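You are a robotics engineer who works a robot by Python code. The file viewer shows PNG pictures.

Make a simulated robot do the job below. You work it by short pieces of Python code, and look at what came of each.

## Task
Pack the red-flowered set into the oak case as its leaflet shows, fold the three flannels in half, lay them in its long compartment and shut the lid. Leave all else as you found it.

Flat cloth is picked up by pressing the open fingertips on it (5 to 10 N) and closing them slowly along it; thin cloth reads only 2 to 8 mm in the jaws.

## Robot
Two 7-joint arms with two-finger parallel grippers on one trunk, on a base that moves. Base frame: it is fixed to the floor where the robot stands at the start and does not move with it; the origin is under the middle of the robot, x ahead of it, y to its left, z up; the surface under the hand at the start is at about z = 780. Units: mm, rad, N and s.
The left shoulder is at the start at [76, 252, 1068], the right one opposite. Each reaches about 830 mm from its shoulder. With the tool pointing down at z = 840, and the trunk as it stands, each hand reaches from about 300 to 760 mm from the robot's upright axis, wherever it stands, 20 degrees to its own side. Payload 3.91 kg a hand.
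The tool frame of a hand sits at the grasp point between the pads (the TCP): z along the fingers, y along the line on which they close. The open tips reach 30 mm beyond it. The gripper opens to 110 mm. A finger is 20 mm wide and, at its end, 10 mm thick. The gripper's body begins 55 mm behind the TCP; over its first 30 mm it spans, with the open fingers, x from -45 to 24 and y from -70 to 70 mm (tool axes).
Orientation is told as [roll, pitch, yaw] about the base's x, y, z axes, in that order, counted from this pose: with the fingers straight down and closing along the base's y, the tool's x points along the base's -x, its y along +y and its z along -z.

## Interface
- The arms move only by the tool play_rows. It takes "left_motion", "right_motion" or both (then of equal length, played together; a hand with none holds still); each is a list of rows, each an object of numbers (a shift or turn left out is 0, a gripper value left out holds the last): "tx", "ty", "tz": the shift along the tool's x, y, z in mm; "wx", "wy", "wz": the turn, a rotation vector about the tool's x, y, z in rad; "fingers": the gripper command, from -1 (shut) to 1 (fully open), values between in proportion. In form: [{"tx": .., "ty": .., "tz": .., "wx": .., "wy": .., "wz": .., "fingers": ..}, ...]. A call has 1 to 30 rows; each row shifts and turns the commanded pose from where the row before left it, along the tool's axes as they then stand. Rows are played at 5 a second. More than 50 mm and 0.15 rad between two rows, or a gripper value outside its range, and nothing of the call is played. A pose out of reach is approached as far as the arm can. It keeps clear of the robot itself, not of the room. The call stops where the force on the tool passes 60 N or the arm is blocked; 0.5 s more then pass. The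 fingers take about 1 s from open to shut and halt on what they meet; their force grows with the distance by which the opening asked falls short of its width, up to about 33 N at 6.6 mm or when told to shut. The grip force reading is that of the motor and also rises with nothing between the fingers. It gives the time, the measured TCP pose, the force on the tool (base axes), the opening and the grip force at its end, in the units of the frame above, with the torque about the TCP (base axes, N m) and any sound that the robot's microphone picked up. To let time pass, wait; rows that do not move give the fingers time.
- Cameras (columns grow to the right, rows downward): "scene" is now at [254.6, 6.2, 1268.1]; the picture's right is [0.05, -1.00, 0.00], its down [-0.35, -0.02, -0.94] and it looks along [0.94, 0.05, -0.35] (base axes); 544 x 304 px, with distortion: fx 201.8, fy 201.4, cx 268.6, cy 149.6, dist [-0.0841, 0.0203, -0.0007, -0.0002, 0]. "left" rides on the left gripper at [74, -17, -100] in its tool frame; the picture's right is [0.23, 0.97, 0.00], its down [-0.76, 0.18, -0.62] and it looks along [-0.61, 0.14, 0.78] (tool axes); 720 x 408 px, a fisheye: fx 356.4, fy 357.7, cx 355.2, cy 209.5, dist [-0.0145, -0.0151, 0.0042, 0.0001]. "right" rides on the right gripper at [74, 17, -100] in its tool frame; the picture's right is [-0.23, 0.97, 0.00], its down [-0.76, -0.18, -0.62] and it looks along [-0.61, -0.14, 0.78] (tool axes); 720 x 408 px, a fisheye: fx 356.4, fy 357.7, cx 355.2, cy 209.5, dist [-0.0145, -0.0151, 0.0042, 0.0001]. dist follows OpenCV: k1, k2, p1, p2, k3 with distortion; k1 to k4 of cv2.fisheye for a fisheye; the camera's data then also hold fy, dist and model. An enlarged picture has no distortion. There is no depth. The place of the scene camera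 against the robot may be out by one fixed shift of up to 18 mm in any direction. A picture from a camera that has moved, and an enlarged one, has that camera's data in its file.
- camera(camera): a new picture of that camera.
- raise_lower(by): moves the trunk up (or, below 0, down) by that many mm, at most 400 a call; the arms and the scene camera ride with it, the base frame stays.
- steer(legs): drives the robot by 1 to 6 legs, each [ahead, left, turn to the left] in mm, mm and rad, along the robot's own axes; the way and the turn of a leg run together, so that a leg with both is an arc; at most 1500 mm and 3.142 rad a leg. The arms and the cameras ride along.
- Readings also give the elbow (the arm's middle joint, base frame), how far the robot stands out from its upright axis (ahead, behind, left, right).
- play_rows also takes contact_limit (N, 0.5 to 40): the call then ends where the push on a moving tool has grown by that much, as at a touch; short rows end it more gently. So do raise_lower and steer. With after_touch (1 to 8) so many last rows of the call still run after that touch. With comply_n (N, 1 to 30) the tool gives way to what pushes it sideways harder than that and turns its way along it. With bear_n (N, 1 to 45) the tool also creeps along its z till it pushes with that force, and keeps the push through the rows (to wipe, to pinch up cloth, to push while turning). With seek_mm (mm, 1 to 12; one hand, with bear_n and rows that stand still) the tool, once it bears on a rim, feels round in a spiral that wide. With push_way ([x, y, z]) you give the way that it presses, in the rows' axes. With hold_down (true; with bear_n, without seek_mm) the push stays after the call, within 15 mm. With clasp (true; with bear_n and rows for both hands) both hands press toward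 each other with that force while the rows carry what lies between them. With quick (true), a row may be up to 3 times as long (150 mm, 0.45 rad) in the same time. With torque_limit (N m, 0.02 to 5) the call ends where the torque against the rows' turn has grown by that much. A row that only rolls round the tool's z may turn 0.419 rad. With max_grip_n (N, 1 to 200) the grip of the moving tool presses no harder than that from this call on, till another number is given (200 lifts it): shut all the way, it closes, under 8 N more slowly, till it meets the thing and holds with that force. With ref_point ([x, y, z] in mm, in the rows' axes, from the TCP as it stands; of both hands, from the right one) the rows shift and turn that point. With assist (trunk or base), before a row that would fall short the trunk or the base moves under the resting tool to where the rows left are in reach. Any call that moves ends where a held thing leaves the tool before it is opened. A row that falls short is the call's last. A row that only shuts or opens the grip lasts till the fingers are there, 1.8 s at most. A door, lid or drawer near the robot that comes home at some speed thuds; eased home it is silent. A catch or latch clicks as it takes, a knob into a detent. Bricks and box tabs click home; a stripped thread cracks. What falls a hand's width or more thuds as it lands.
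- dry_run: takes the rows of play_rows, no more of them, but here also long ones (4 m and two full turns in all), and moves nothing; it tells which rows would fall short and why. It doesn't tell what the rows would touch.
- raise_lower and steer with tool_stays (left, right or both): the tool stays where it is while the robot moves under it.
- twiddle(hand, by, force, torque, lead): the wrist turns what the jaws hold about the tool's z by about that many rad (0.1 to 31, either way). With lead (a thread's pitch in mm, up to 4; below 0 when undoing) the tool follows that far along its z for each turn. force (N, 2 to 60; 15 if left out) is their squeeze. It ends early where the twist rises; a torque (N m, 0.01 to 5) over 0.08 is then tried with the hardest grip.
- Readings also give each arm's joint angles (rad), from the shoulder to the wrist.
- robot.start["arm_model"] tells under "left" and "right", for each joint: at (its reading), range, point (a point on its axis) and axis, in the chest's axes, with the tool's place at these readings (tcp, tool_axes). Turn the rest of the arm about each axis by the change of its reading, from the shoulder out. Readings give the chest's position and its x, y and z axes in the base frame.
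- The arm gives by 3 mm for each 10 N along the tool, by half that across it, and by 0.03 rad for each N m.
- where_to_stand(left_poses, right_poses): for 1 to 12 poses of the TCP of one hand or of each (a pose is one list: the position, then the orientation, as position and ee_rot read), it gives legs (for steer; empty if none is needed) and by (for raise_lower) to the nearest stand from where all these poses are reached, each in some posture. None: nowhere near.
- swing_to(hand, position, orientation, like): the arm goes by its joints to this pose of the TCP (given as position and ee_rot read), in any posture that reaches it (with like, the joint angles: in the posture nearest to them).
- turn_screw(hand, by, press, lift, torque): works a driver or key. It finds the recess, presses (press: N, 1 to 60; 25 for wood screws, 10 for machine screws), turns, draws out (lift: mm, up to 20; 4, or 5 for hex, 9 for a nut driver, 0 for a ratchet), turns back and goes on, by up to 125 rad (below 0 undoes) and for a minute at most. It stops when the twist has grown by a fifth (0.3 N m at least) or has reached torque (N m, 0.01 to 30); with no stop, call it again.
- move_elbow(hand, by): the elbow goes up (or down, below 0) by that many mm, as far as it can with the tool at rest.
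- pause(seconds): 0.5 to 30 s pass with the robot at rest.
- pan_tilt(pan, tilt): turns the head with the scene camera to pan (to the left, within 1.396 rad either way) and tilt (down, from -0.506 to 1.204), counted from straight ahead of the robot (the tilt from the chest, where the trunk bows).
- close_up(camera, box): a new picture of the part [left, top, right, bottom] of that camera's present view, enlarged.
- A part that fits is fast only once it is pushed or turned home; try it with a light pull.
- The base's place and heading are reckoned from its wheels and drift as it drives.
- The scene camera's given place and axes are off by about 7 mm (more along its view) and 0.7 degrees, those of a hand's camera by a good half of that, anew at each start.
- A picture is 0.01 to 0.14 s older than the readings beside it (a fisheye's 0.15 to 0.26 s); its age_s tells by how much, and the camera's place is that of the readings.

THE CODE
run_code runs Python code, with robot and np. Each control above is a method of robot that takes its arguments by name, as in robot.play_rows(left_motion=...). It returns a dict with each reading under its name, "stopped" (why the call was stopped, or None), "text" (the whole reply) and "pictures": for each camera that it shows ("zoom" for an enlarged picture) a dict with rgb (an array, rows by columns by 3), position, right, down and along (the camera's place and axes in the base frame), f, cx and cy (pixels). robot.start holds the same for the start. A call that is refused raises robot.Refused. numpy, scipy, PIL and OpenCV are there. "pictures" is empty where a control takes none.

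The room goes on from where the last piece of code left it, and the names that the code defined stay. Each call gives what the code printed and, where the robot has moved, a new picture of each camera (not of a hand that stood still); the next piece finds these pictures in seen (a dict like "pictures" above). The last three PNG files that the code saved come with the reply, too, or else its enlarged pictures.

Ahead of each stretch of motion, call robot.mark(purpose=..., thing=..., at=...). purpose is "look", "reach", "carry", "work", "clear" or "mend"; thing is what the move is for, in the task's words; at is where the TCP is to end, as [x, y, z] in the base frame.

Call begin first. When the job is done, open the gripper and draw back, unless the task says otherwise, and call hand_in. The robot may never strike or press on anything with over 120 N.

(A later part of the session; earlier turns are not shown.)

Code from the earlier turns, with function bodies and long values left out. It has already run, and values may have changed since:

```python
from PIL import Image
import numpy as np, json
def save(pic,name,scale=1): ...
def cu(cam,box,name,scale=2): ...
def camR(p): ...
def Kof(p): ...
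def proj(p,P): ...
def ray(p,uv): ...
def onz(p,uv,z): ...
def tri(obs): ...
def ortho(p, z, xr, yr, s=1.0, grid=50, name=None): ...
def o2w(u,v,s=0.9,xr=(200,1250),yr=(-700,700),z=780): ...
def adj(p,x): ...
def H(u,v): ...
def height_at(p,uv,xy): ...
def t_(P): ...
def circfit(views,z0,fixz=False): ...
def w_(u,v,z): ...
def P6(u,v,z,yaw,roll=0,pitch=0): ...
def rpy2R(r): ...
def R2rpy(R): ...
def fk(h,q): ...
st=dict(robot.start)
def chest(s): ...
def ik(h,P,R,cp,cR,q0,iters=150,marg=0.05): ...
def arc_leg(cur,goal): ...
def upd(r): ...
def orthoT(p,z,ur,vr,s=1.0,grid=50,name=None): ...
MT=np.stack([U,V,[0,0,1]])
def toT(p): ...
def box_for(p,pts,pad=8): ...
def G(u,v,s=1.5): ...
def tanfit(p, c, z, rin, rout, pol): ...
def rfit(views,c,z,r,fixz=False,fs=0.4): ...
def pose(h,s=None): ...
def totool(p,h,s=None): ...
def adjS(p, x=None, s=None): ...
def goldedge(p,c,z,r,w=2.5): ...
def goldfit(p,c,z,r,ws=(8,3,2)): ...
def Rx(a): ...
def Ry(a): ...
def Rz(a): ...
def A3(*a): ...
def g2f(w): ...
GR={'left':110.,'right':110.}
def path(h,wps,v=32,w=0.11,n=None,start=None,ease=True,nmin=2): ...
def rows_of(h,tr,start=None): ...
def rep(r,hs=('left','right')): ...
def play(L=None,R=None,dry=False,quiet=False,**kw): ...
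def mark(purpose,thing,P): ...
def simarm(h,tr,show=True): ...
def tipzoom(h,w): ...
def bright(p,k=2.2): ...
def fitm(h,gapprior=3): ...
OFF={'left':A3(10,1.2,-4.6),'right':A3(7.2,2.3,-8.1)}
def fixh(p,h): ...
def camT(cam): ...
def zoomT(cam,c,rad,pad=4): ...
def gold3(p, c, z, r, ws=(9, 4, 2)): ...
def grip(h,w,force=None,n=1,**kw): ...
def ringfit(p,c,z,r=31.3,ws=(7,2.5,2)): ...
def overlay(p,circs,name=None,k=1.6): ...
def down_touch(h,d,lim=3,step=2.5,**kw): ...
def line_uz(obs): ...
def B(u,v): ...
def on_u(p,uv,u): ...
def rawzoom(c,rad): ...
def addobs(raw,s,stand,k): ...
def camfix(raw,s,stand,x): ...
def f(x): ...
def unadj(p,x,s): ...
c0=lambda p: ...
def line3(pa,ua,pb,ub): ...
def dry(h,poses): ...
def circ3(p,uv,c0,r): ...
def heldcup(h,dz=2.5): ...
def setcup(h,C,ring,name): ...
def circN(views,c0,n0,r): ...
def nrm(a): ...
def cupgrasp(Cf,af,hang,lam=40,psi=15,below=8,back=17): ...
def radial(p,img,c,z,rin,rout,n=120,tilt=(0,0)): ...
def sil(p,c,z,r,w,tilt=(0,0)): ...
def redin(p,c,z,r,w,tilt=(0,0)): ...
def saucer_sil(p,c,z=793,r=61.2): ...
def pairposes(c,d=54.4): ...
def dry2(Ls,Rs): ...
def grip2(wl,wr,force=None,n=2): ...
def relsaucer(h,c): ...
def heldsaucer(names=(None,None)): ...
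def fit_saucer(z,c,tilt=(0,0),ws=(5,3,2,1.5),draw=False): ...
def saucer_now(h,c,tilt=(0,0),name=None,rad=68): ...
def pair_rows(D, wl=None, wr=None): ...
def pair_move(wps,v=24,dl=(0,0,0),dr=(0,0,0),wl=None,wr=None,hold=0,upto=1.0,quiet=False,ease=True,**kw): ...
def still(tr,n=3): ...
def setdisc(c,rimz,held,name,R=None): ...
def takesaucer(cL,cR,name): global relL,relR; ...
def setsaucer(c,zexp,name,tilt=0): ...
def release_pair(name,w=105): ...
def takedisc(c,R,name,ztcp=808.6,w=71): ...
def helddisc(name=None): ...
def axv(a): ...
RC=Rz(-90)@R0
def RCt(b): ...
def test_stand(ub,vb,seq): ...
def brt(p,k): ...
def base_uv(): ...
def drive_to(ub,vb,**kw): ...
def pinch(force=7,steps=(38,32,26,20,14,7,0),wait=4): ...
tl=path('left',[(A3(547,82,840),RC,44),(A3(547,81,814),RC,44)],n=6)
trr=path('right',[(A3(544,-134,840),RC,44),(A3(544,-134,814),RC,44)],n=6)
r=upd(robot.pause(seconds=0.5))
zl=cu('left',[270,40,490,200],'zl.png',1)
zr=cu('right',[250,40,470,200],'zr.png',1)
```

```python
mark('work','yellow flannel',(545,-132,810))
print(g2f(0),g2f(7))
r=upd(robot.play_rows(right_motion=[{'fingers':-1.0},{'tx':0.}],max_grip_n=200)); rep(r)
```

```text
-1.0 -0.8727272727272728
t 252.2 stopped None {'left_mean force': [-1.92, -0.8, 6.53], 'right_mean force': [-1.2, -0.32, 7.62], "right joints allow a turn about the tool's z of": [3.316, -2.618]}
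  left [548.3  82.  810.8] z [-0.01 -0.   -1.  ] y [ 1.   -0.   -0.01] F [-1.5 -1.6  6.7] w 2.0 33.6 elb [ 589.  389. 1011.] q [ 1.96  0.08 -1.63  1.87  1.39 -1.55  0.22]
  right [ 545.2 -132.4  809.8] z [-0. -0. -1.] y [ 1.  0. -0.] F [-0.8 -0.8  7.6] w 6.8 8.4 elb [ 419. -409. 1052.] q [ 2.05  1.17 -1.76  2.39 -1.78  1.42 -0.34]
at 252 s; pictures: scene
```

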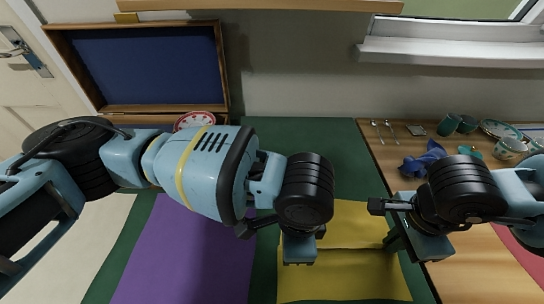

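```python
r=upd(robot.play_rows(right_motion=[{'fingers':g2f(10)},{'fingers':-1.0},{'tx':0.},{'tx':0.},{'tx':0.}])); rep(r); print(r['text'][-500:])
```

```text
t 263.9 stopped None {'left_mean force': [-2.27, -0.32, 6.84], 'right_mean force': [-0.03, 0.6, 0.27], "right joints allow a turn about the tool's z of": [3.316, -2.618]}
  left [548.3  81.9 810.8] z [-0.01 -0.   -1.  ] y [ 1.   -0.   -0.01] F [-2.1 -1.4  6.8] w 2.0 33.0 elb [ 589.  389. 1011.] q [ 1.96  0.08 -1.63  1.88  1.39 -1.55  0.22]
  right [ 545.3 -132.4  811.2] z [-0. -0. -1.] y [ 1.  0. -0.] F [-0.2  0.7  0.6] w 2.4 13.1 elb [ 419. -409. 1053.] q [ 2.05  1.17 -1.75  2.39 -1.77  1.42 -0.34]
idth: 2.4
right_gripper_force: 13.1
right_joint angles: [2.054, 1.171, -1.754, 2.388, -1.773, 1.422, -0.337]
right_elbow: [208.9, -547.0, 1053.1]
right joints allow a turn about the tool's z of: [3.316, -2.618]
trunk travel left (down, up): [-333.0, 182.0]
robot x, y, heading: [226.1, 48.1, -0.431]
stands out: [470.0, 310.0, 320.0, 610.0]
chest position: [279.4, 22.5, 1080.0]
chest axes: [[0.7726, -0.3546, -0.5266], [0.4172, 0.9088, 0.0], [0.4786, -0.2197, 0.8501]]
head pan, tilt: [0.002, 0.799]
at 264 s; pictures: scene, right
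```

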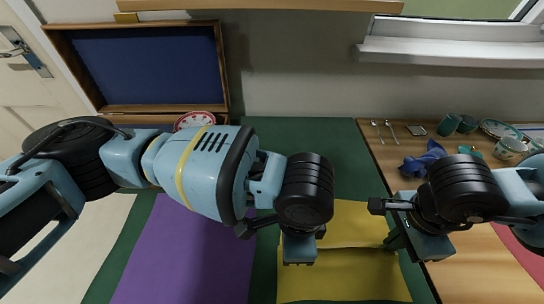

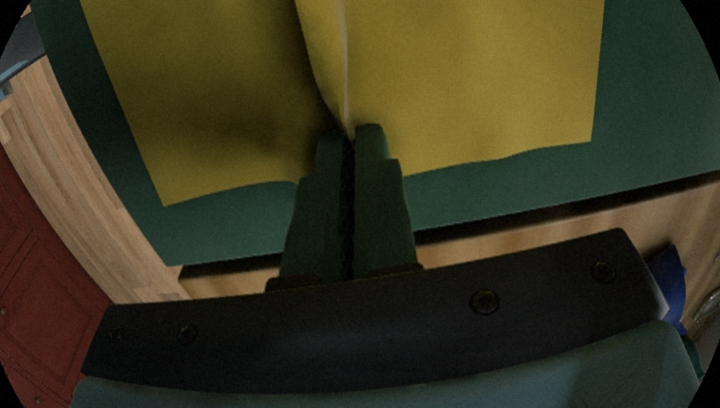

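```python
def both_path(wps,hl,hr,n=None,v=24,w=0.08,g=None):
    # wps: (tip u, centre v, tip z, tilt); hl, hr: offsets of each hand from that centre
    L=[(A3(u,vv,z)+hl-30*RCt(b)[:,2],RCt(b),g) for u,vv,z,b in wps]; R=[(A3(u,vv,z)+hr-30*RCt(b)[:,2],RCt(b),g) for u,vv,z,b in wps]
    tl=path('left',L,n=n,v=v,w=w); return tl,path('right',R,n=len(tl))
hl=A3(1.5,107,0); hr=A3(-1.5,-107,0)
mark('work','yellow flannel',(565,82,950))
tl,trr=both_path([(547,-25.3,850,0),(565,-25.3,920,0)],hl,hr,n=10)
r=play(L=still(tl,2),R=still(trr,2))
```

```text
t 266.5 stopped None {'left_mean force': [0.16, -0.49, -0.08], 'right_mean force': [-0.29, 0.55, -0.39], "left joints allow a turn about the tool's z of": [3.142, -2.793], "right joints allow a turn about the tool's z of": [3.316, -2.618]}
  left [566.9  82.1 946.8] z [ 0. -0. -1.] y [ 1. -0.  0.] F [ 0.3 -0.5 -0.1] w 2.0 33.4 elb [ 595.  385. 1086.] q [ 2.16  0.07 -1.4   1.83  1.65 -1.73  0.19]
  right [ 563.5 -132.5  945.7] z [-0.  0. -1.] y [ 1.  0. -0.] F [-0.4  0.5 -0.6] w 2.4 12.8 elb [ 423. -406. 1101.] q [ 2.32  1.15 -1.54  2.33 -1.37  1.66 -0.38]
at 267 s; pictures: scene, right, left
```

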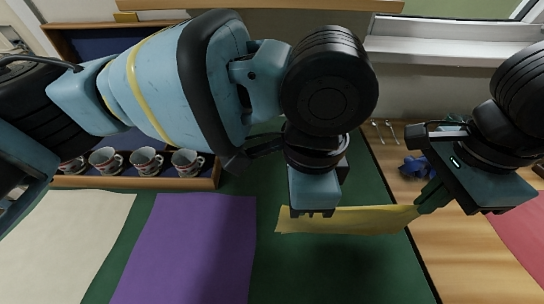

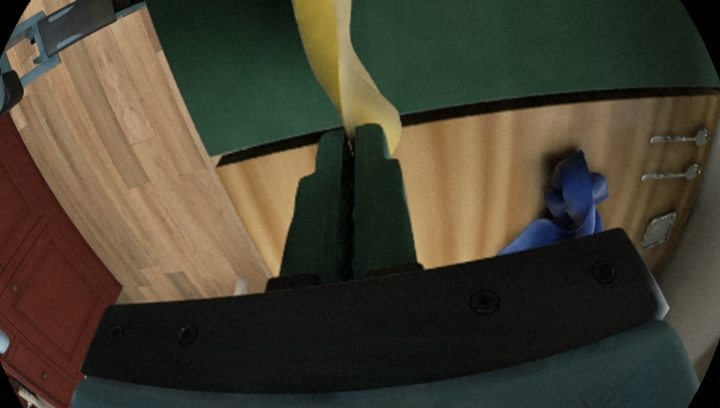

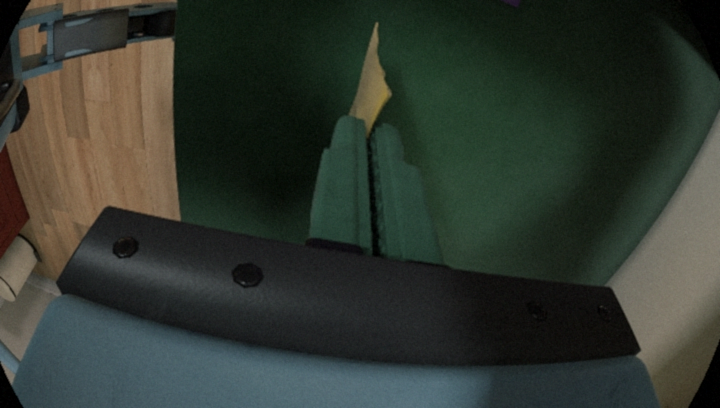

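```python
z=cu('scene',[260,170,450,260],'z.png',1); save(brt(z,1.4),'z.png')
mark('carry','yellow flannel',(567,380,947))
b=base_uv(); r=drive_to(b[0],b[1]+297)
```

```text
leg [0.723695131261996, 296.9991182905379, 0.0]
t 271.9 stopped None 
  left [565.2 394.  946.9] z [ 0. -0. -1.] y [1.   0.01 0.  ] F [ 0.3 -0.4 -0.1] w 2.0 33.1 elb [ 591.  697. 1086.] q [ 2.16  0.07 -1.4   1.83  1.65 -1.73  0.19]
  right [564.5 179.  946. ] z [-0.  0. -1.] y [ 1.    0.01 -0.  ] F [-0.6  0.6 -0.6] w 2.4 12.5 elb [ 428.  -95. 1101.] q [ 2.32  1.15 -1.54  2.33 -1.37  1.67 -0.38]
base [186.82 446.34] [357.0, 326.6, -0.42]
at 272 s; pictures: scene, right, left, z.png
```

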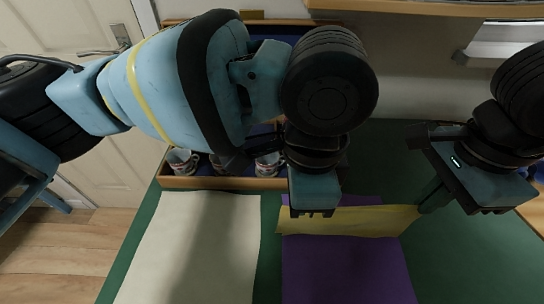

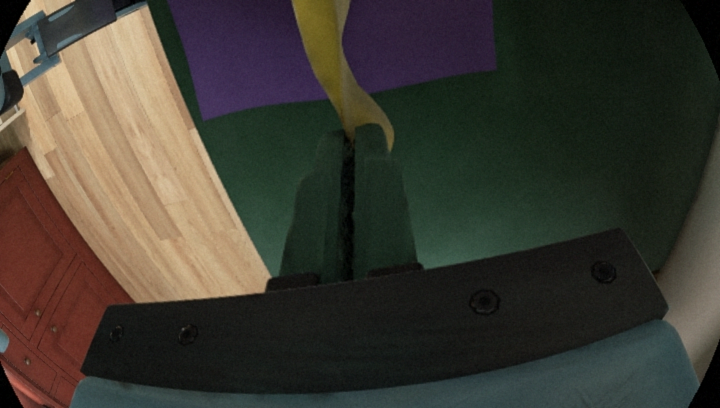

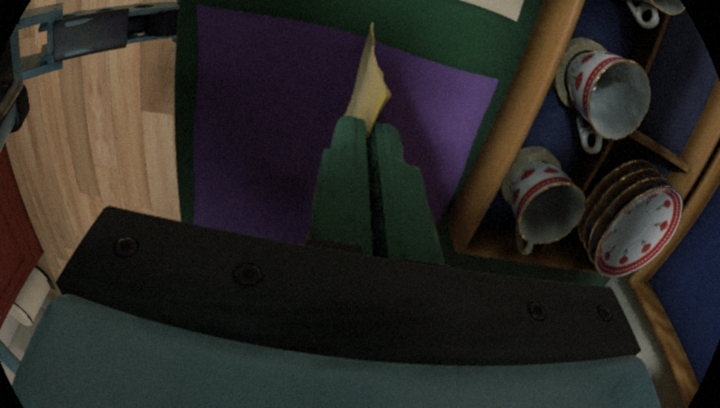

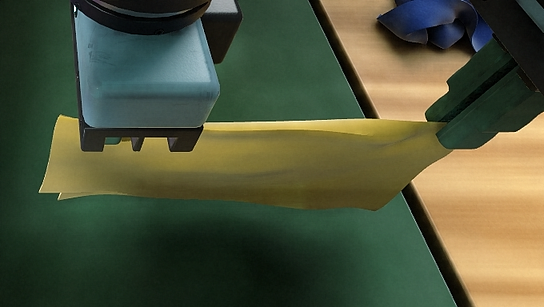

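```python
pl=camT('left'); pr=camT('right'); ps=camT('scene')
a=ortho(brt(pr,1.5),780,(400,720),(120,760),1.6,50,None)
b=ortho(brt(pl,2.0),780,(400,720),(120,760),1.6,50,None)
c=ortho(brt(ps,1.3),780,(400,720),(120,760),1.6,50,None)
Image.fromarray(np.vstack([a,b,c])).save('o.png')
b=ortho(brt(pl,2.5),826,(640,1000),(200,760),1.8,50,None)
c=ortho(brt(ps,1.8),826,(640,1000),(200,760),1.8,50,None)
Image.fromarray(np.vstack([b,c])).save('o2.png')
```

```text
at 272 s; pictures: o.png, o2.png
```

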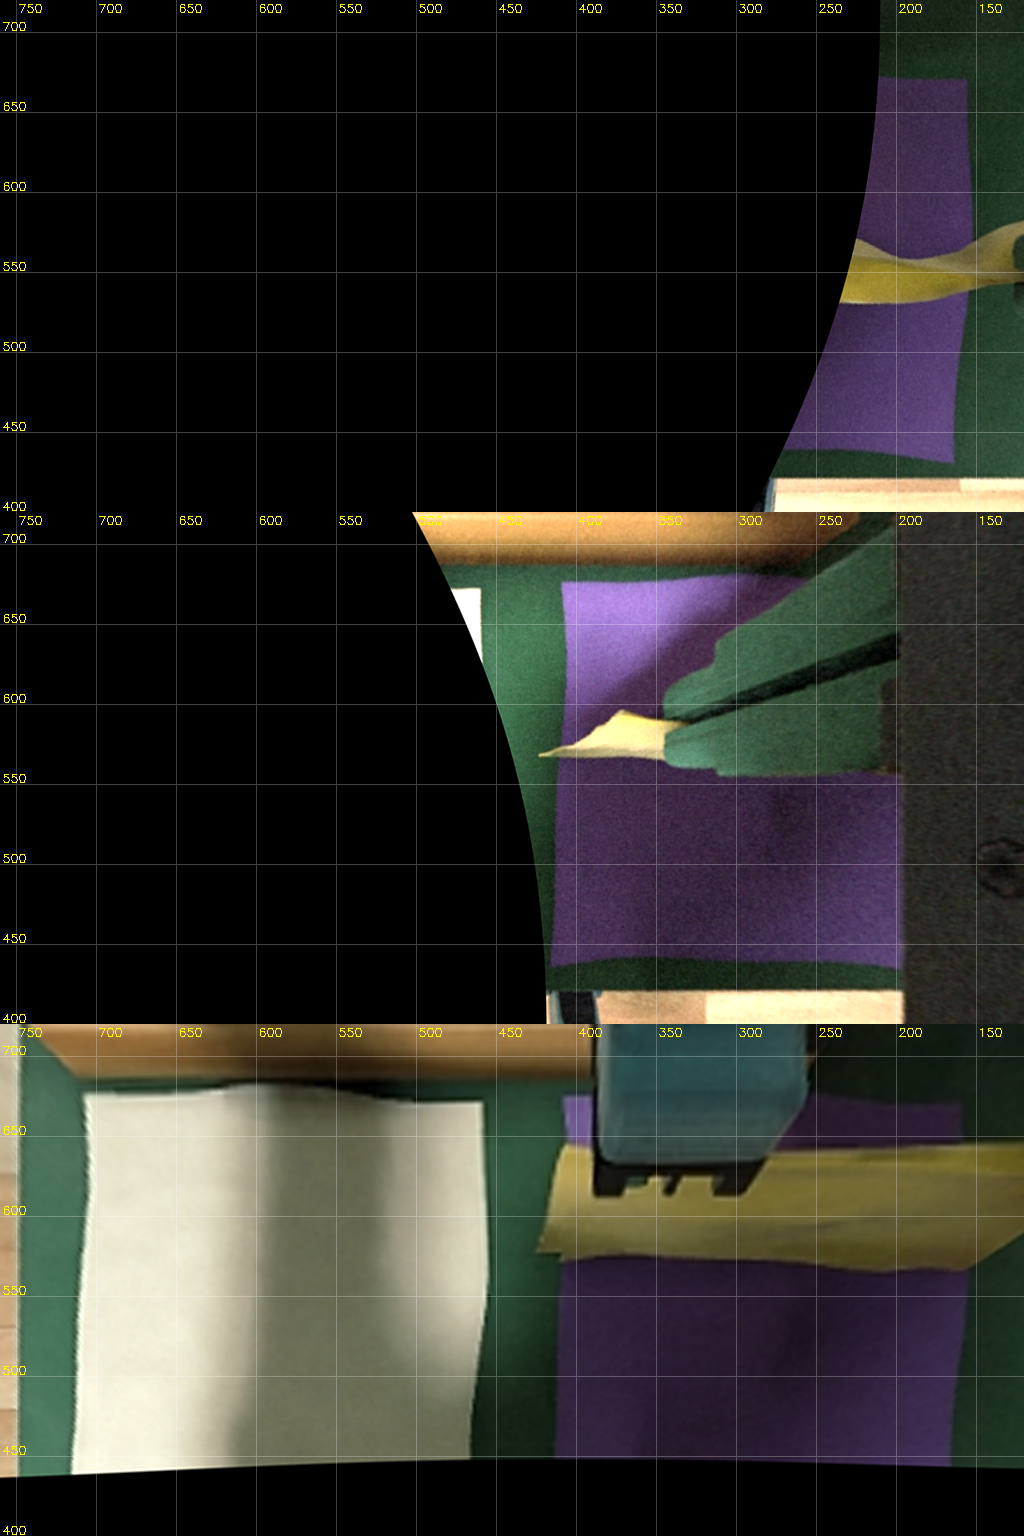

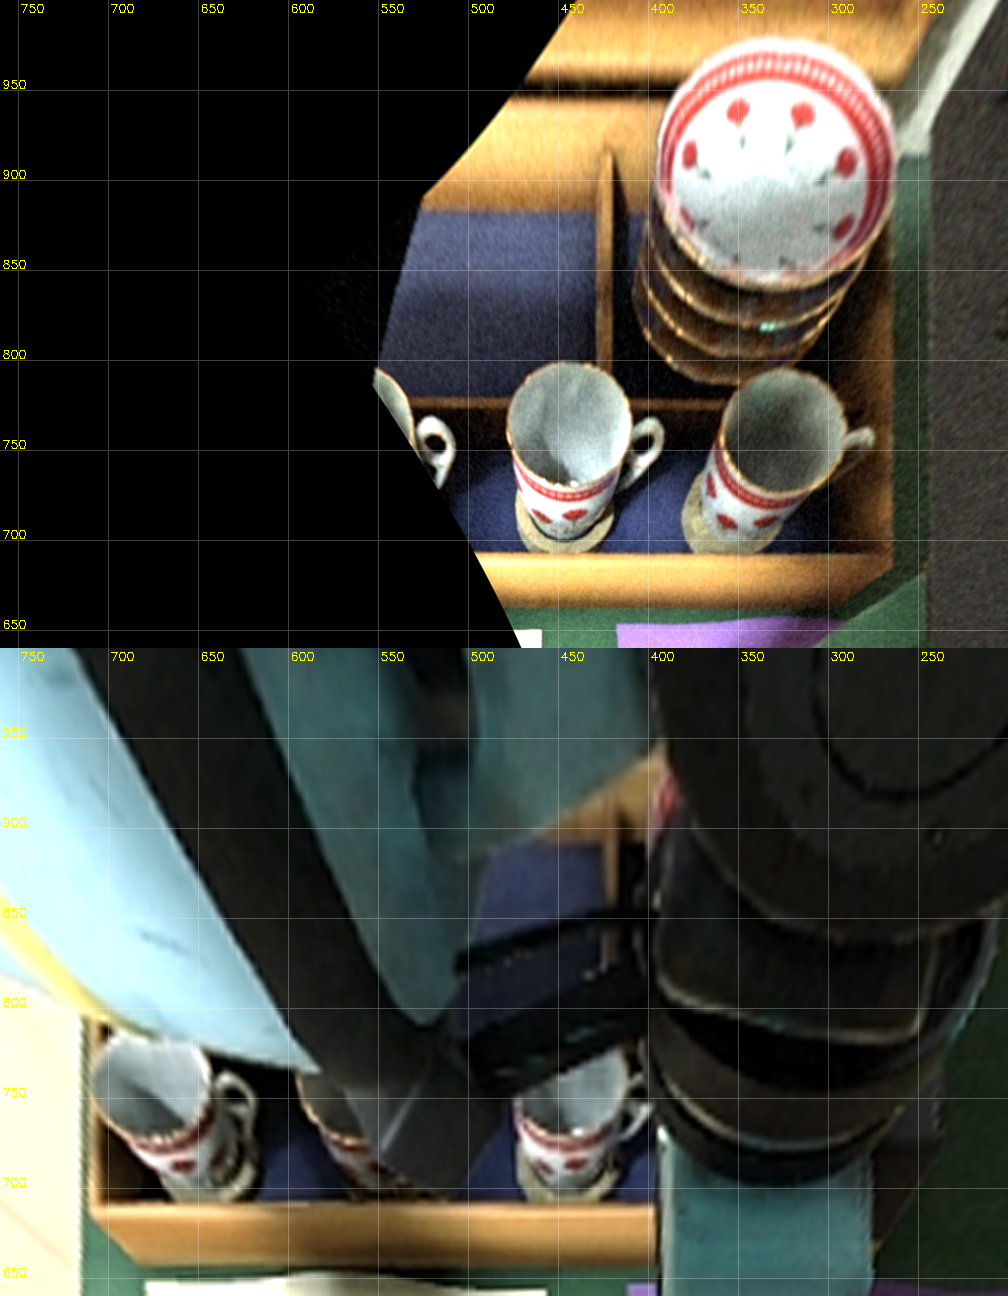

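```python
def shelf_clear(h,tr,u0=785,v0=392,z0=1143):
    out=simarm(h,tr,show=False); best=(1e9,)
    for (p,R,g),(q,e,er,pts) in zip(tr,out):
        W=pts[5]; E=pts[3]; d=(E-W)/np.linalg.norm(E-W)
        for s,rad in ((0,45),(50,50),(80,62),(120,64),(170,60),(220,50),(310,70)):
            X=W+s*d; dd=np.linalg.norm([max(0,u0-X[0]),max(0,X[1]-v0),max(0,z0-X[2])])-rad
            if dd<best[0]: best=(round(dd),s,X.round(),p.round())
    print(h,'shelf clearance',best,'max err',max(o[1] for o in out).round(1),'q4 range',min(o[0][3] for o in out).round(2),max(o[0][3] for o in out).round(2))
hl=A3(0.5,107.3,0); hr=A3(-0.5,-107.3,0); VC=561
carry=[(630,400,962,18),(715,515,980,36),(800,558,976,45),(880,VC,950,45),(918,VC,925,45)]
lay=[(917,VC,905,42),(899,VC,875,33),(860,VC,828,16),(818,VC,795,2)]
tl,trr=both_path(carry,hl,hr,v=30,w=0.1); print(len(tl))
play(L=tl,R=trr,dry=True); shelf_clear('right',trr)
tl2,tr2=both_path(carry+lay,hl,hr,n=30); play(L=tl2,R=tr2,dry=True); shelf_clear('right',tr2); simarm('right',tr2); simarm('left',tl2);
```

```text
21
DRY 21 every row is in reach
right shelf clearance (25, 80, array([ 719.,  386., 1086.]), array([896., 454., 946.])) max err 0.1 q4 range 1.2 2.33
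DRY 30 every row is in reach
right shelf clearance (26, 80, array([ 721.,  387., 1083.]), array([896., 454., 941.])) max err 0.2 q4 range 0.86 2.33
[566. 183. 948.] 0.0 [ 2.32  1.14 -1.53  2.33 -1.37  1.66 -0.37] elb [ 431.  -93. 1102.] wr [ 564.  183. 1138.]
[605. 266. 984.] 0.0 [ 2.39  0.86 -1.5   2.29 -1.5   1.63 -0.13] elb [ 498.  -35. 1133.] wr [ 561.  266. 1168.]
[ 678.  388. 1003.] 0.0 [ 2.42  0.45 -1.57  2.06 -1.84  1.59  0.05] elb [ 564.   80. 1159.] wr [ 577.  388. 1164.]
[799. 452. 993.] 0.0 [ 2.36  0.23 -1.68  1.64 -2.13  1.41 -0.06] elb [ 587.  154. 1142.] wr [ 664.  452. 1127.]
[894. 454. 917.] 0.0 [ 2.2   0.08 -1.71  1.13 -2.08  1.18 -0.36] elb [ 597.  202. 1089.] wr [ 774.  454. 1064.]
[842. 454. 847.] 0.0 [ 2.09  0.01 -1.63  0.93 -1.73  1.38 -0.62] elb [ 596.  226. 1054.] wr [ 803.  454. 1033.]
[816. 454. 825.] 0.0 [ 2.04 -0.02 -1.61  0.86 -1.64  1.47 -0.68] elb [ 594.  234. 1041.] wr [ 810.  454. 1015.]
[567. 399. 949.] 0.0 [ 2.17  0.09 -1.4   1.84  1.64 -1.73  0.19] elb [ 590.  702. 1088.] wr [ 564.  399. 1139.]
[607. 481. 984.] 0.0 [ 2.25  0.34 -1.37  2.04  1.54 -1.76  0.1 ] elb [ 576.  785. 1113.] wr [ 561.  482. 1169.]
[ 681.  605. 1004.] 0.0 [ 2.25  0.73 -1.39  2.18  1.23 -1.65 -0.17] elb [ 518.  902. 1107.] wr [ 578.  605. 1164.]
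[803. 667. 992.] 0.0 [ 2.16  0.81 -1.44  1.92  0.95 -1.35 -0.44] elb [ 503.  923. 1082.] wr [ 669.  667. 1127.]
[893. 668. 914.] 0.0 [ 2.06  0.61 -1.49  1.44  1.01 -1.17 -0.66] elb [ 543.  870. 1053.] wr [ 776.  668. 1064.]
[842. 668. 846.] 0.0 [ 2.02  0.54 -1.5   1.28  1.34 -1.41 -0.84] elb [ 553.  848. 1039.] wr [ 804.  668. 1032.]
[817. 668. 825.] 0.0 [ 1.99  0.52 -1.51  1.23  1.44 -1.5  -0.88] elb [ 556.  842. 1030.] wr [ 811.  668. 1015.]
at 272 s; pictures: scene
```

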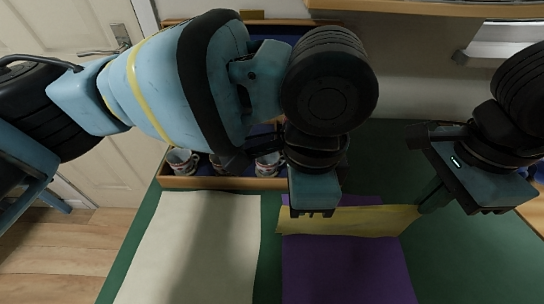

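```python
mark('carry','yellow flannel',(897,668,946))
r=play(L=still(tl,2),R=still(trr,2))
```

```text
t 277.0 stopped None {'left_mean force': [-1.24, -1.09, 0.16], 'right_mean force': [-0.2, 0.61, -0.22], "left joints allow a turn about the tool's z of": [2.618, -4.712], "right joints allow a turn about the tool's z of": [3.665, -2.793]}
  left [897.1 668.2 946.2] z [ 0.71  0.   -0.71] y [ 0.71 -0.01  0.71] F [-0.7 -1.5  0.4] w 2.0 33.2 elb [ 538.  878. 1064.] q [ 2.1   0.64 -1.5   1.51  0.92 -1.13 -0.6 ]
  right [896.8 453.  945.9] z [ 0.7  -0.   -0.71] y [ 0.71 -0.    0.7 ] F [-0.6  0.4 -0.4] w 2.4 12.8 elb [ 596.  194. 1101.] q [ 2.24  0.1  -1.71  1.2  -2.16  1.18 -0.29]
at 277 s; pictures: scene, right, left
```

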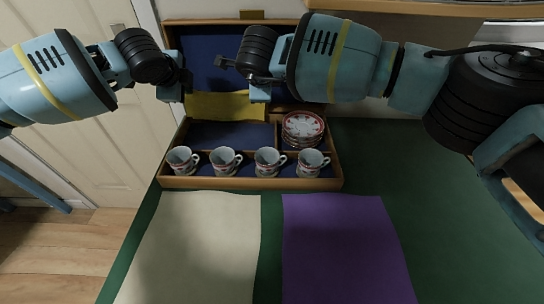

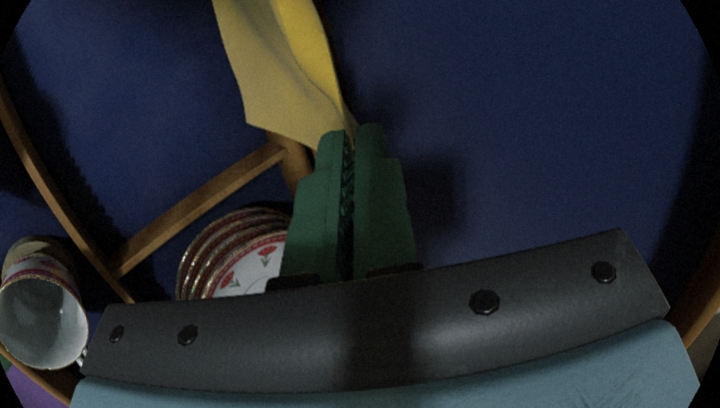

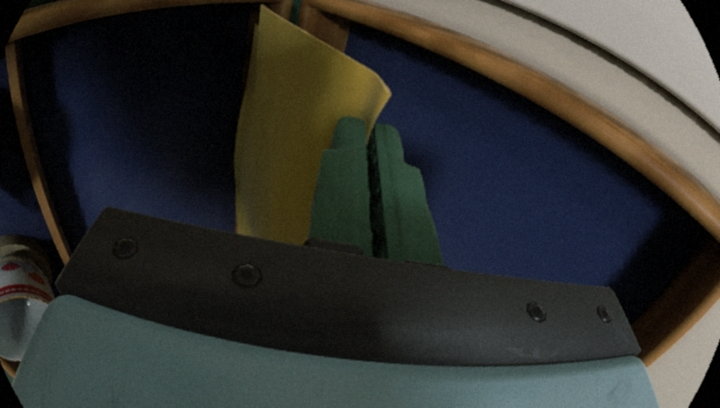

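```python
def zs(box,name,k=1.8):
    z=adjS(toT(robot.close_up(camera='scene',box=box)['pictures']['zoom'])); save(brt(z,k),name,2); return z
z1=zs([160,70,330,165],'z1.png'); z2=zs([150,0,330,60],'z2.png')
pl=camT('left'); pr=camT('right'); ps=camT('scene'); ps_277=ps; pl_277=pl; pr_277=pr
c=ortho(brt(ps,1.3),780,(400,720),(120,760),1.6,50,'o.png')
print(z1['rgb'].shape,z2['rgb'].shape,ps['position'])
```

```text
(307, 544, 3) (307, 544, 3) [ 409.48  440.95 1212.96]
at 278 s; pictures: z1.png, z2.png, o.png
```

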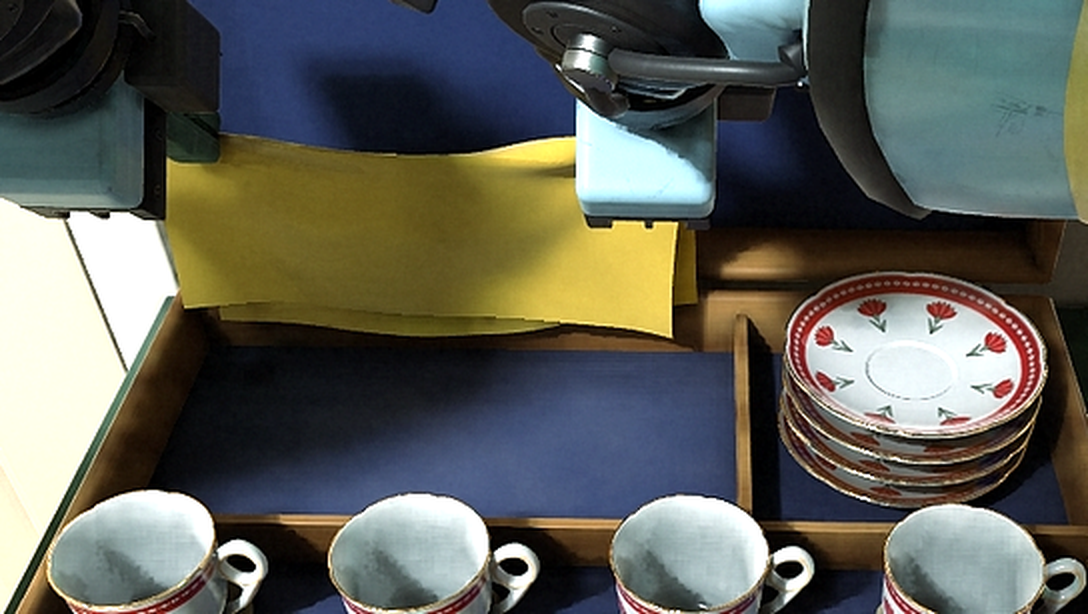

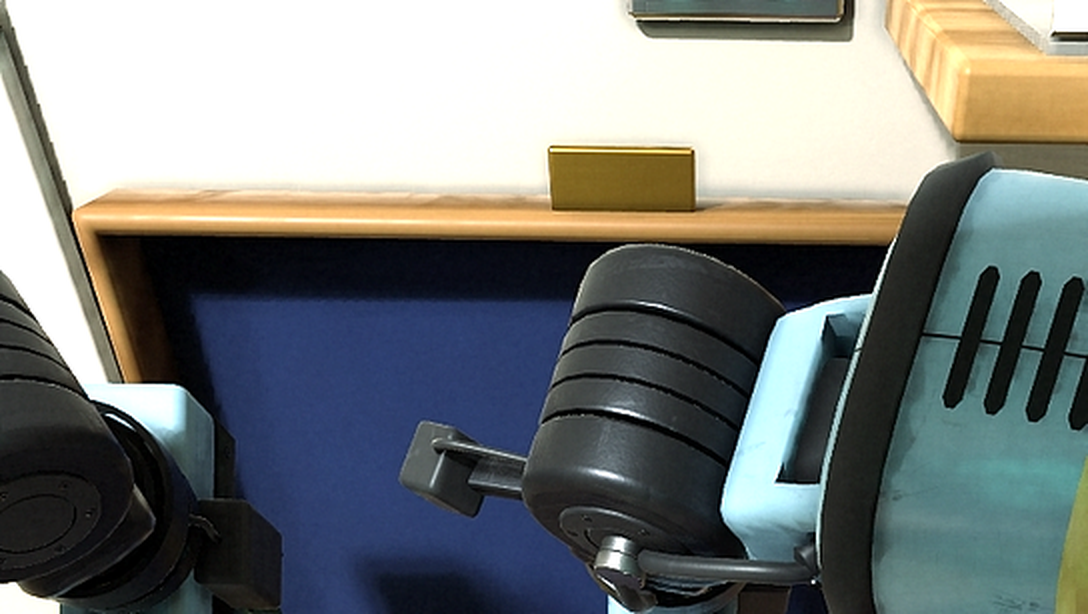

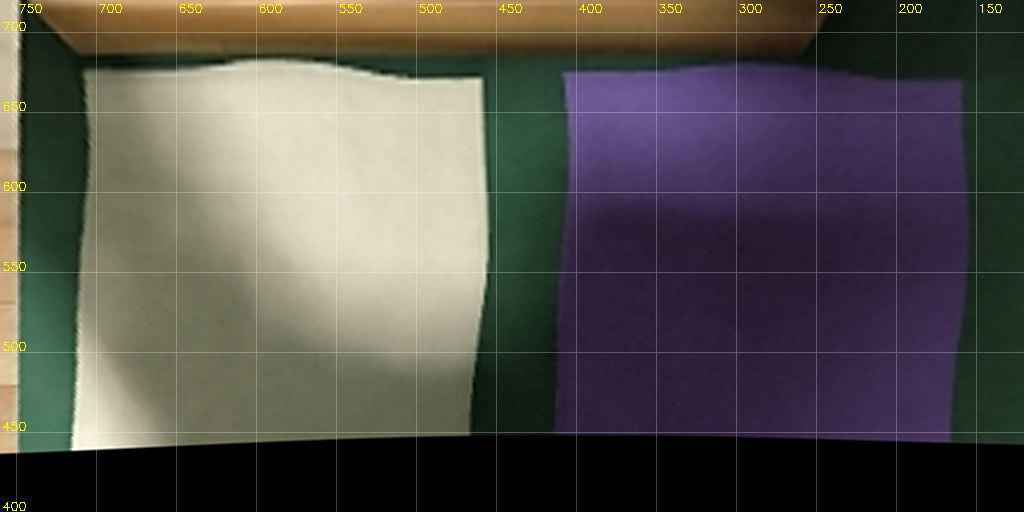

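```python
h2=lambda x,y: np.array([[(x+0.5)/2-0.5,(y+0.5)/2-0.5]])
print('left near corner',tri([(z1,h2(184,308)),(pl,np.array([[261,4.]]))]))
print('left far corner',tri([(z1,h2(220,320)),(pl,np.array([[254,25.]]))]))
print('right near corner',tri([(z1,h2(672,337)),(pr,np.array([[246,123.]]))]))
print('right far corner',tri([(z1,h2(697,302)),(pr,np.array([[313,150.]]))]))
print('left top',tri([(z1,h2(167,160)),(pl,np.array([[391,92.]]))]))
print('floor corners',onz(z1,h2(205,347),787),onz(z1,h2(733,352),787),onz(z1,h2(152,488),787))
print('divider',onz(z1,h2(735,316),819),onz(z1,h2(738,515),819),onz(z1,h2(500,519),819))
print('left wall top',onz(z1,h2(178,300),826),onz(z1,h2(60,520),826), 'back top',onz(z1,h2(720,293),826))
```

```text
left near corner (array([929.15, 704.8 , 820.58]), array([0.3, 0.3]))
left far corner (array([932.43, 689.82, 810.77]), array([0.3, 0.3]))
right near corner (array([920.76, 451.02, 815.46]), array([4.4, 4.4]))
right far corner (array([935.99, 431.73, 839.42]), array([16.6, 16.6]))
left top (array([931.76, 687.21, 912.39]), array([7.6, 7.6]))
floor corners [939.17 706.21 787.  ] [940.82 422.41 787.  ] [831.96 701.43 787.  ]
divider [930.29 422.45 819.  ] [788.28 422.85 819.  ] [784.03 526.1  819.  ]
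left wall top [928.24 706.2  826.  ] [773.49 710.36 826.  ] back top [940.29 430.29 826.  ]
at 278 s; pictures: none, as the robot has not moved
```

```python
VC=551
lay=[(917,553,920,44),(914,VC,903,41),(897,VC,874,32),(858,VC,827,15),(815,VC,795,2)]
tl,trr=both_path(lay,hl,hr,n=16); shelf_clear('right',trr)
mark('carry','yellow flannel',(815,658,825))
r=play(L=still(tl,2),R=still(trr,2))
z1=zs([160,90,330,185],'z1.png')
```

```text
right shelf clearance (25, 80, array([ 720.,  382., 1085.]), array([896., 448., 944.])) max err 0.2 q4 range 0.92 1.21
t 281.4 stopped None {'left_mean force': [0.43, -0.41, 0.47], 'right_mean force': [-0.36, 0.45, -0.42], "left joints allow a turn about the tool's z of": [2.094, -3.84], "right joints allow a turn about the tool's z of": [3.665, -2.269]}
  left [814.5 656.8 824.9] z [ 0.04 -0.01 -1.  ] y [1.   0.01 0.04] F [ 0.4 -0.2  0.4] w 2.0 33.2 elb [ 557.  839. 1032.] q [ 2.    0.51 -1.52  1.25  1.45 -1.49 -0.84]
  right [813.4 444.  824.9] z [ 0.04 -0.   -1.  ] y [1.   0.   0.04] F [-0.4  0.4 -0.3] w 2.4 12.4 elb [ 596.  220. 1040.] q [ 2.04  0.03 -1.6   0.92 -1.65  1.47 -0.65]
at 281 s; pictures: scene, right, left, z1.png
```

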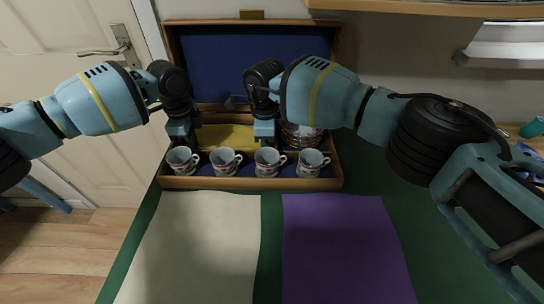

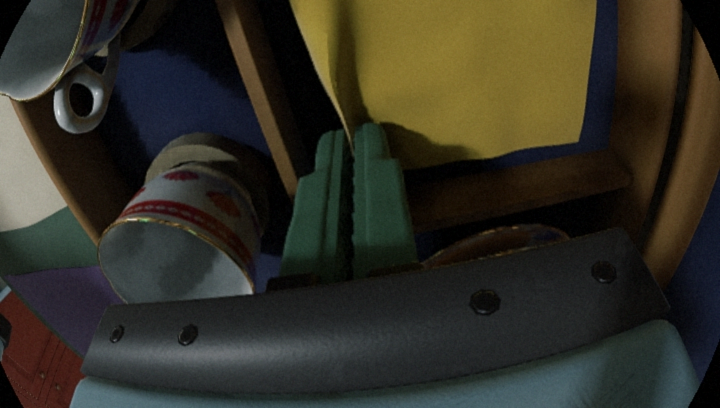

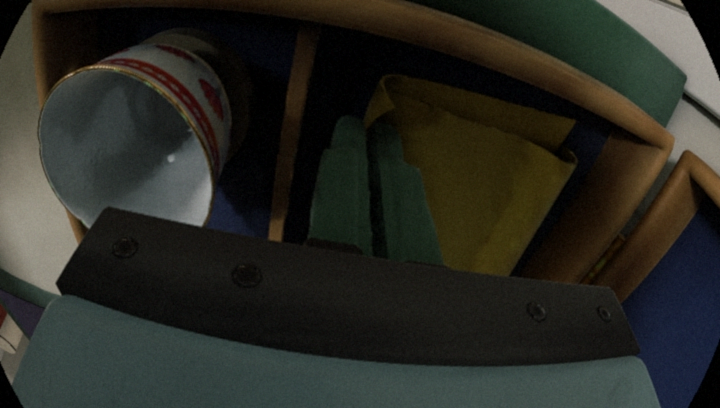

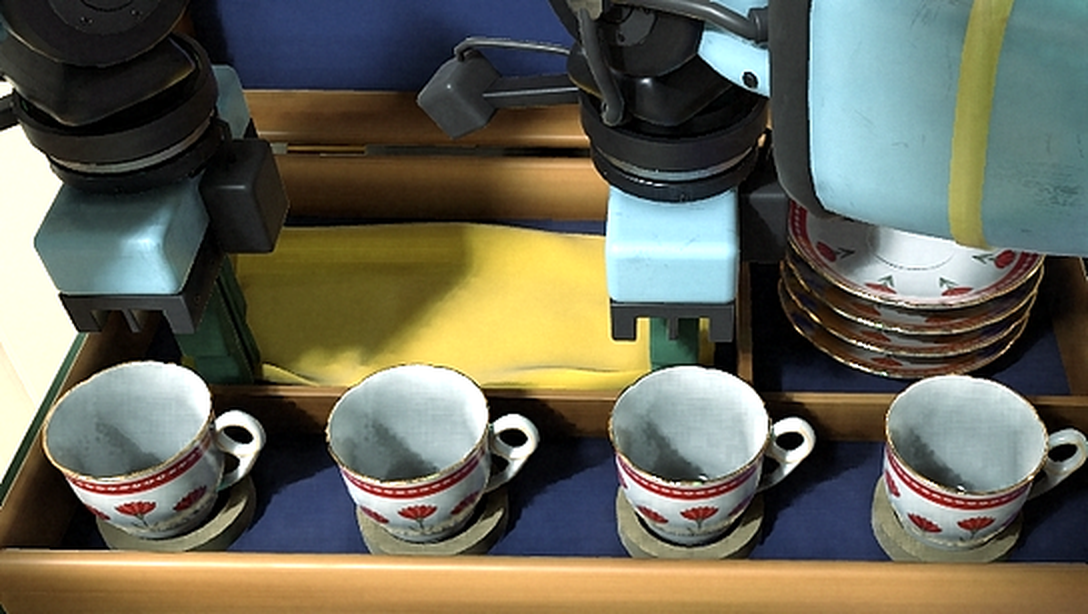

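```python
zl=fixh(toT(robot.close_up(camera='left',box=[340,40,620,290])['pictures']['zoom']),'left'); save(brt(zl,3.5),'zl.png')
pl=camT('left'); pr=camT('right')
a=ortho(brt(pr,2),789,(770,960),(400,720),3,20,None)
b=ortho(brt(pl,3.5),789,(770,960),(400,720),3,20,None)
Image.fromarray(np.vstack([b,a])).save('o.png')
```

```text
at 281 s; pictures: zl.png, o.png
```

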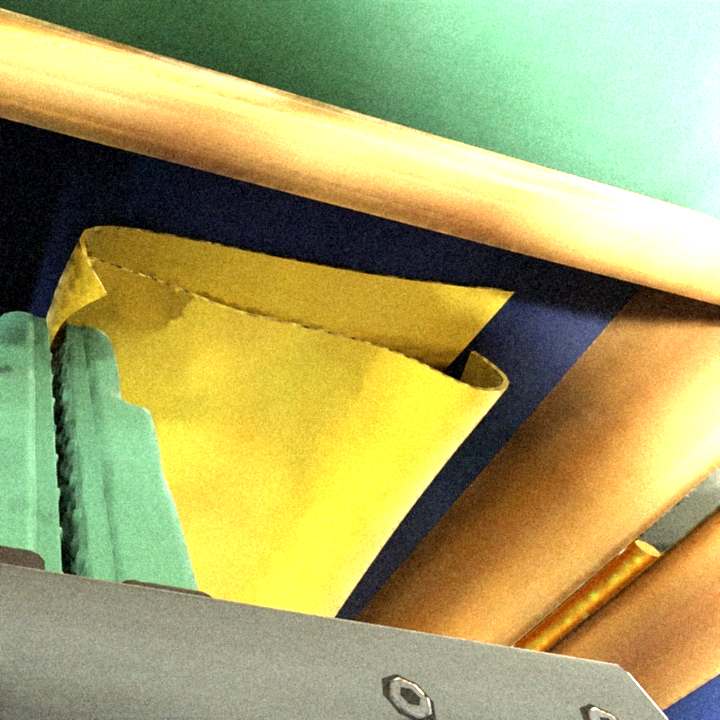

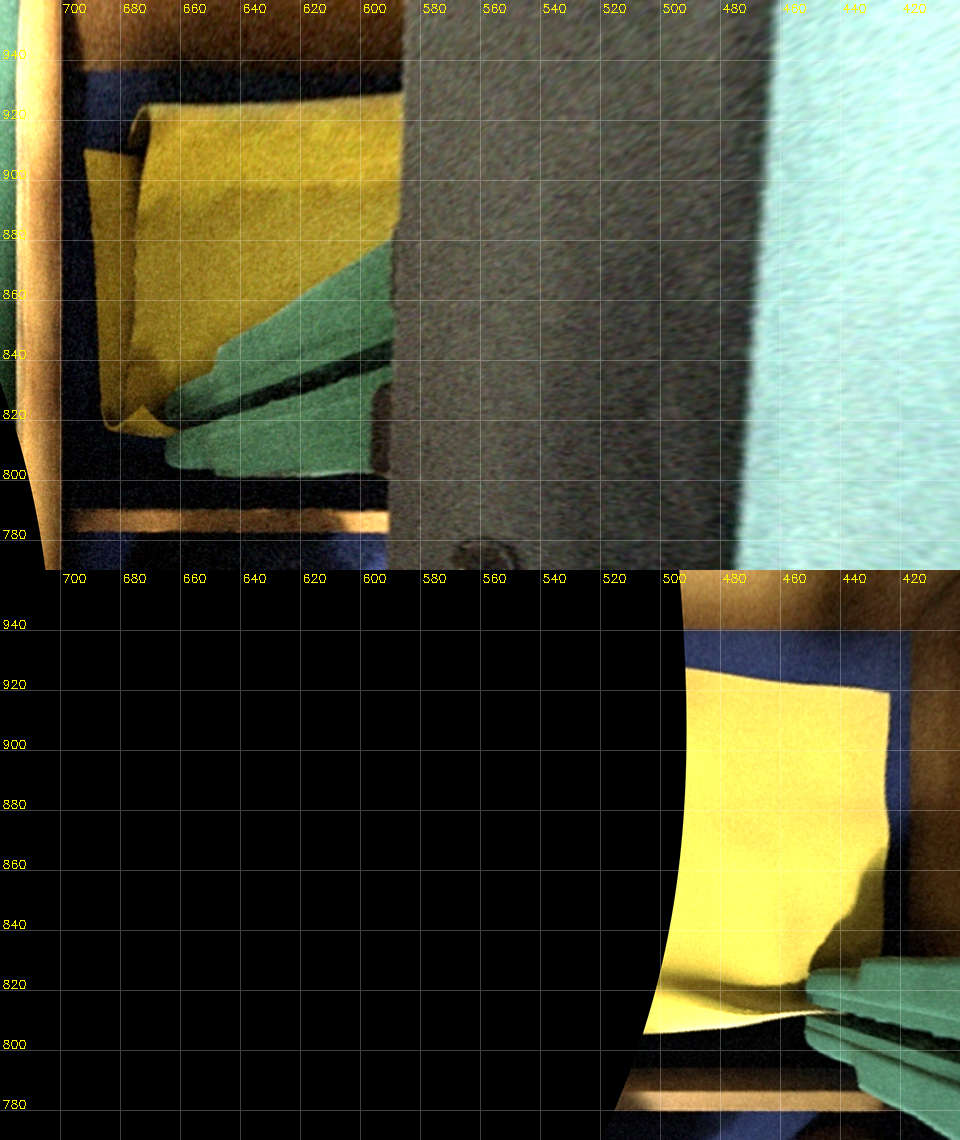

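```python
mark('clear','yellow flannel',(816,657,890))
r=grip2(18,18,n=2)
Pl,_=pose('left'); Pr,_=pose('right')
def go_pinch(PL,PR,W=40,n=None):
    Pl,_=pose('left'); Pr,_=pose('right'); out=[]
    for h,P0,P1 in (('left',Pl,A3(*PL)),('right',Pr,A3(*PR))):
        dv=P1[1]-P0[1]
        out.append([(A3(P0[0]+1,P0[1],862),RC,18),(A3(P0[0]-8,P0[1]+0.02*dv,897),RC,18),(A3(750,P0[1]+0.2*dv,912),RC,24),(A3(650,P0[1]+0.65*dv,903),RC,34),(A3(P1[0]+12,P0[1]+0.96*dv,865),RC,W),(A3(P1[0],P1[1],832),RC,W),(A3(P1[0],P1[1],P1[2]),RC,W)])
    tl=path('left',out[0],v=30,n=n); return tl,path('right',out[1],n=len(tl))
tl,trr=go_pinch((558,389,814),(554,174,814)); print(len(tl)); shelf_clear('right',trr)
k=6
play(L=tl,R=trr,dry=True)
mark('reach','purple flannel',(558,389,812))
r=play(L=still(tl,2),R=still(trr,2))
print(MT@np.array(st['left_wrist_torque']),MT@np.array(st['right_wrist_torque']))
```

```text
t 282.2 stopped None {'left_mean force': [0.31, -0.44, 0.23], 'right_mean force': [-0.28, 0.6, -0.44], "left joints allow a turn about the tool's z of": [2.094, -3.84], "right joints allow a turn about the tool's z of": [3.665, -2.269]}
  left [814.4 657.  824.8] z [ 0.04 -0.01 -1.  ] y [1.   0.01 0.04] F [ 0.3 -0.3 -0.1] w 18.0 0.0 elb [ 557.  840. 1032.] q [ 2.    0.51 -1.52  1.25  1.45 -1.49 -0.84]
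  right [813.2 444.  824.9] z [ 0.04 -0.   -1.  ] y [1.   0.   0.04] F [-0.5  0.3 -0.4] w 17.6 0.0 elb [ 596.  220. 1040.] q [ 2.04  0.03 -1.6   0.92 -1.65  1.47 -0.65]
21
right shelf clearance (5, 0, array([ 774.,  413., 1099.]), array([774., 413., 909.])) max err 0.2 q4 range 0.88 2.38
DRY 21 every row is in reach
t 287.1 stopped None {'left_mean force': [0.4, -0.33, 0.0], 'right_mean force': [-0.21, 0.65, -0.58], "left joints allow a turn about the tool's z of": [3.142, -2.967], "right joints allow a turn about the tool's z of": [3.316, -2.618]}
  left [557.2 389.8 814. ] z [-0.    0.01 -1.  ] y [ 1.  0. -0.] F [ 0.5 -0.1  0. ] w 40.0 0.0 elb [ 586.  695. 1017.] q [ 1.97  0.07 -1.63  1.84  1.41 -1.55  0.19]
  right [554.3 173.4 814.4] z [ 0.  0. -1.] y [1. 0. 0.] F [-0.4  0.6 -0.5] w 39.6 0.1 elb [ 418. -101. 1043.] q [ 1.96  1.18 -1.63  2.37 -1.77  1.47 -0.37]
[0.02 0.06 0.01] [-0.06 -0.04  0.  ]
at 287 s; pictures: scene, right, left
```

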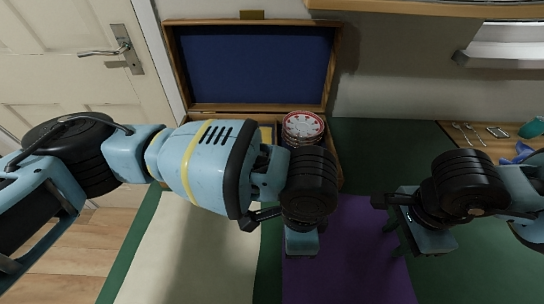

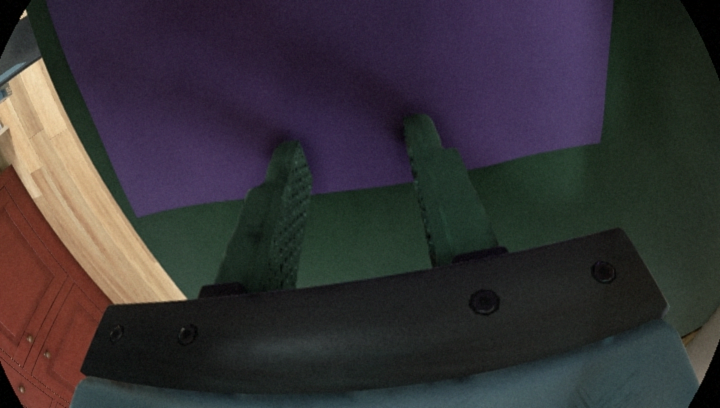

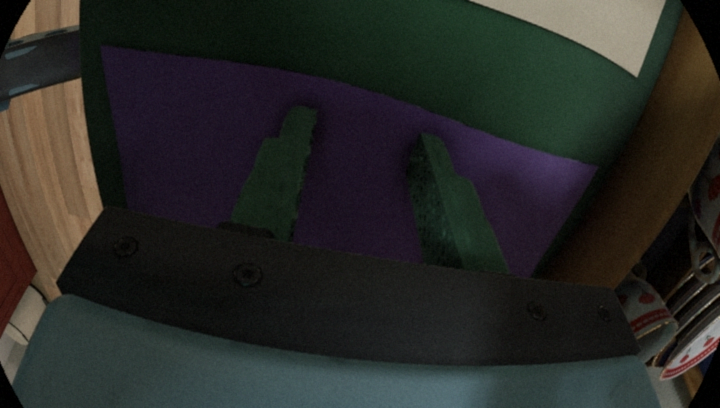

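```python
pl=camT('left'); pr=camT('right')
cL=onz(pl,np.array([[101,45],[598,167.]]),780); cR=onz(pr,np.array([[137,217],[601,142.]]),780)
print('L',cL,cL.mean(0),'tips',onz(pl,np.array([[316,108],[421,133.]]),784)); print('R',cR,cR.mean(0),'tips',onz(pr,np.array([[300,141],[406,115.]]),784))
a=ortho(brt(pr,1.8),780,(400,720),(120,440),1.6,50,None)
b=ortho(brt(pl,2.8),780,(400,720),(120,440),1.6,50,None)
Image.fromarray(np.hstack([b,a])).save('o.png')
```

```text
L [[436.78 415.96 780.  ]
 [675.54 408.29 780.  ]] [556.16 412.13 780.  ] tips [[536.26 400.94 784.  ]
 [578.19 400.11 784.  ]]
R [[431.63 162.8  780.  ]
 [669.46 154.59 780.  ]] [550.55 158.7  780.  ] tips [[534.32 182.32 784.  ]
 [576.22 183.88 784.  ]]
at 287 s; pictures: o.png
```

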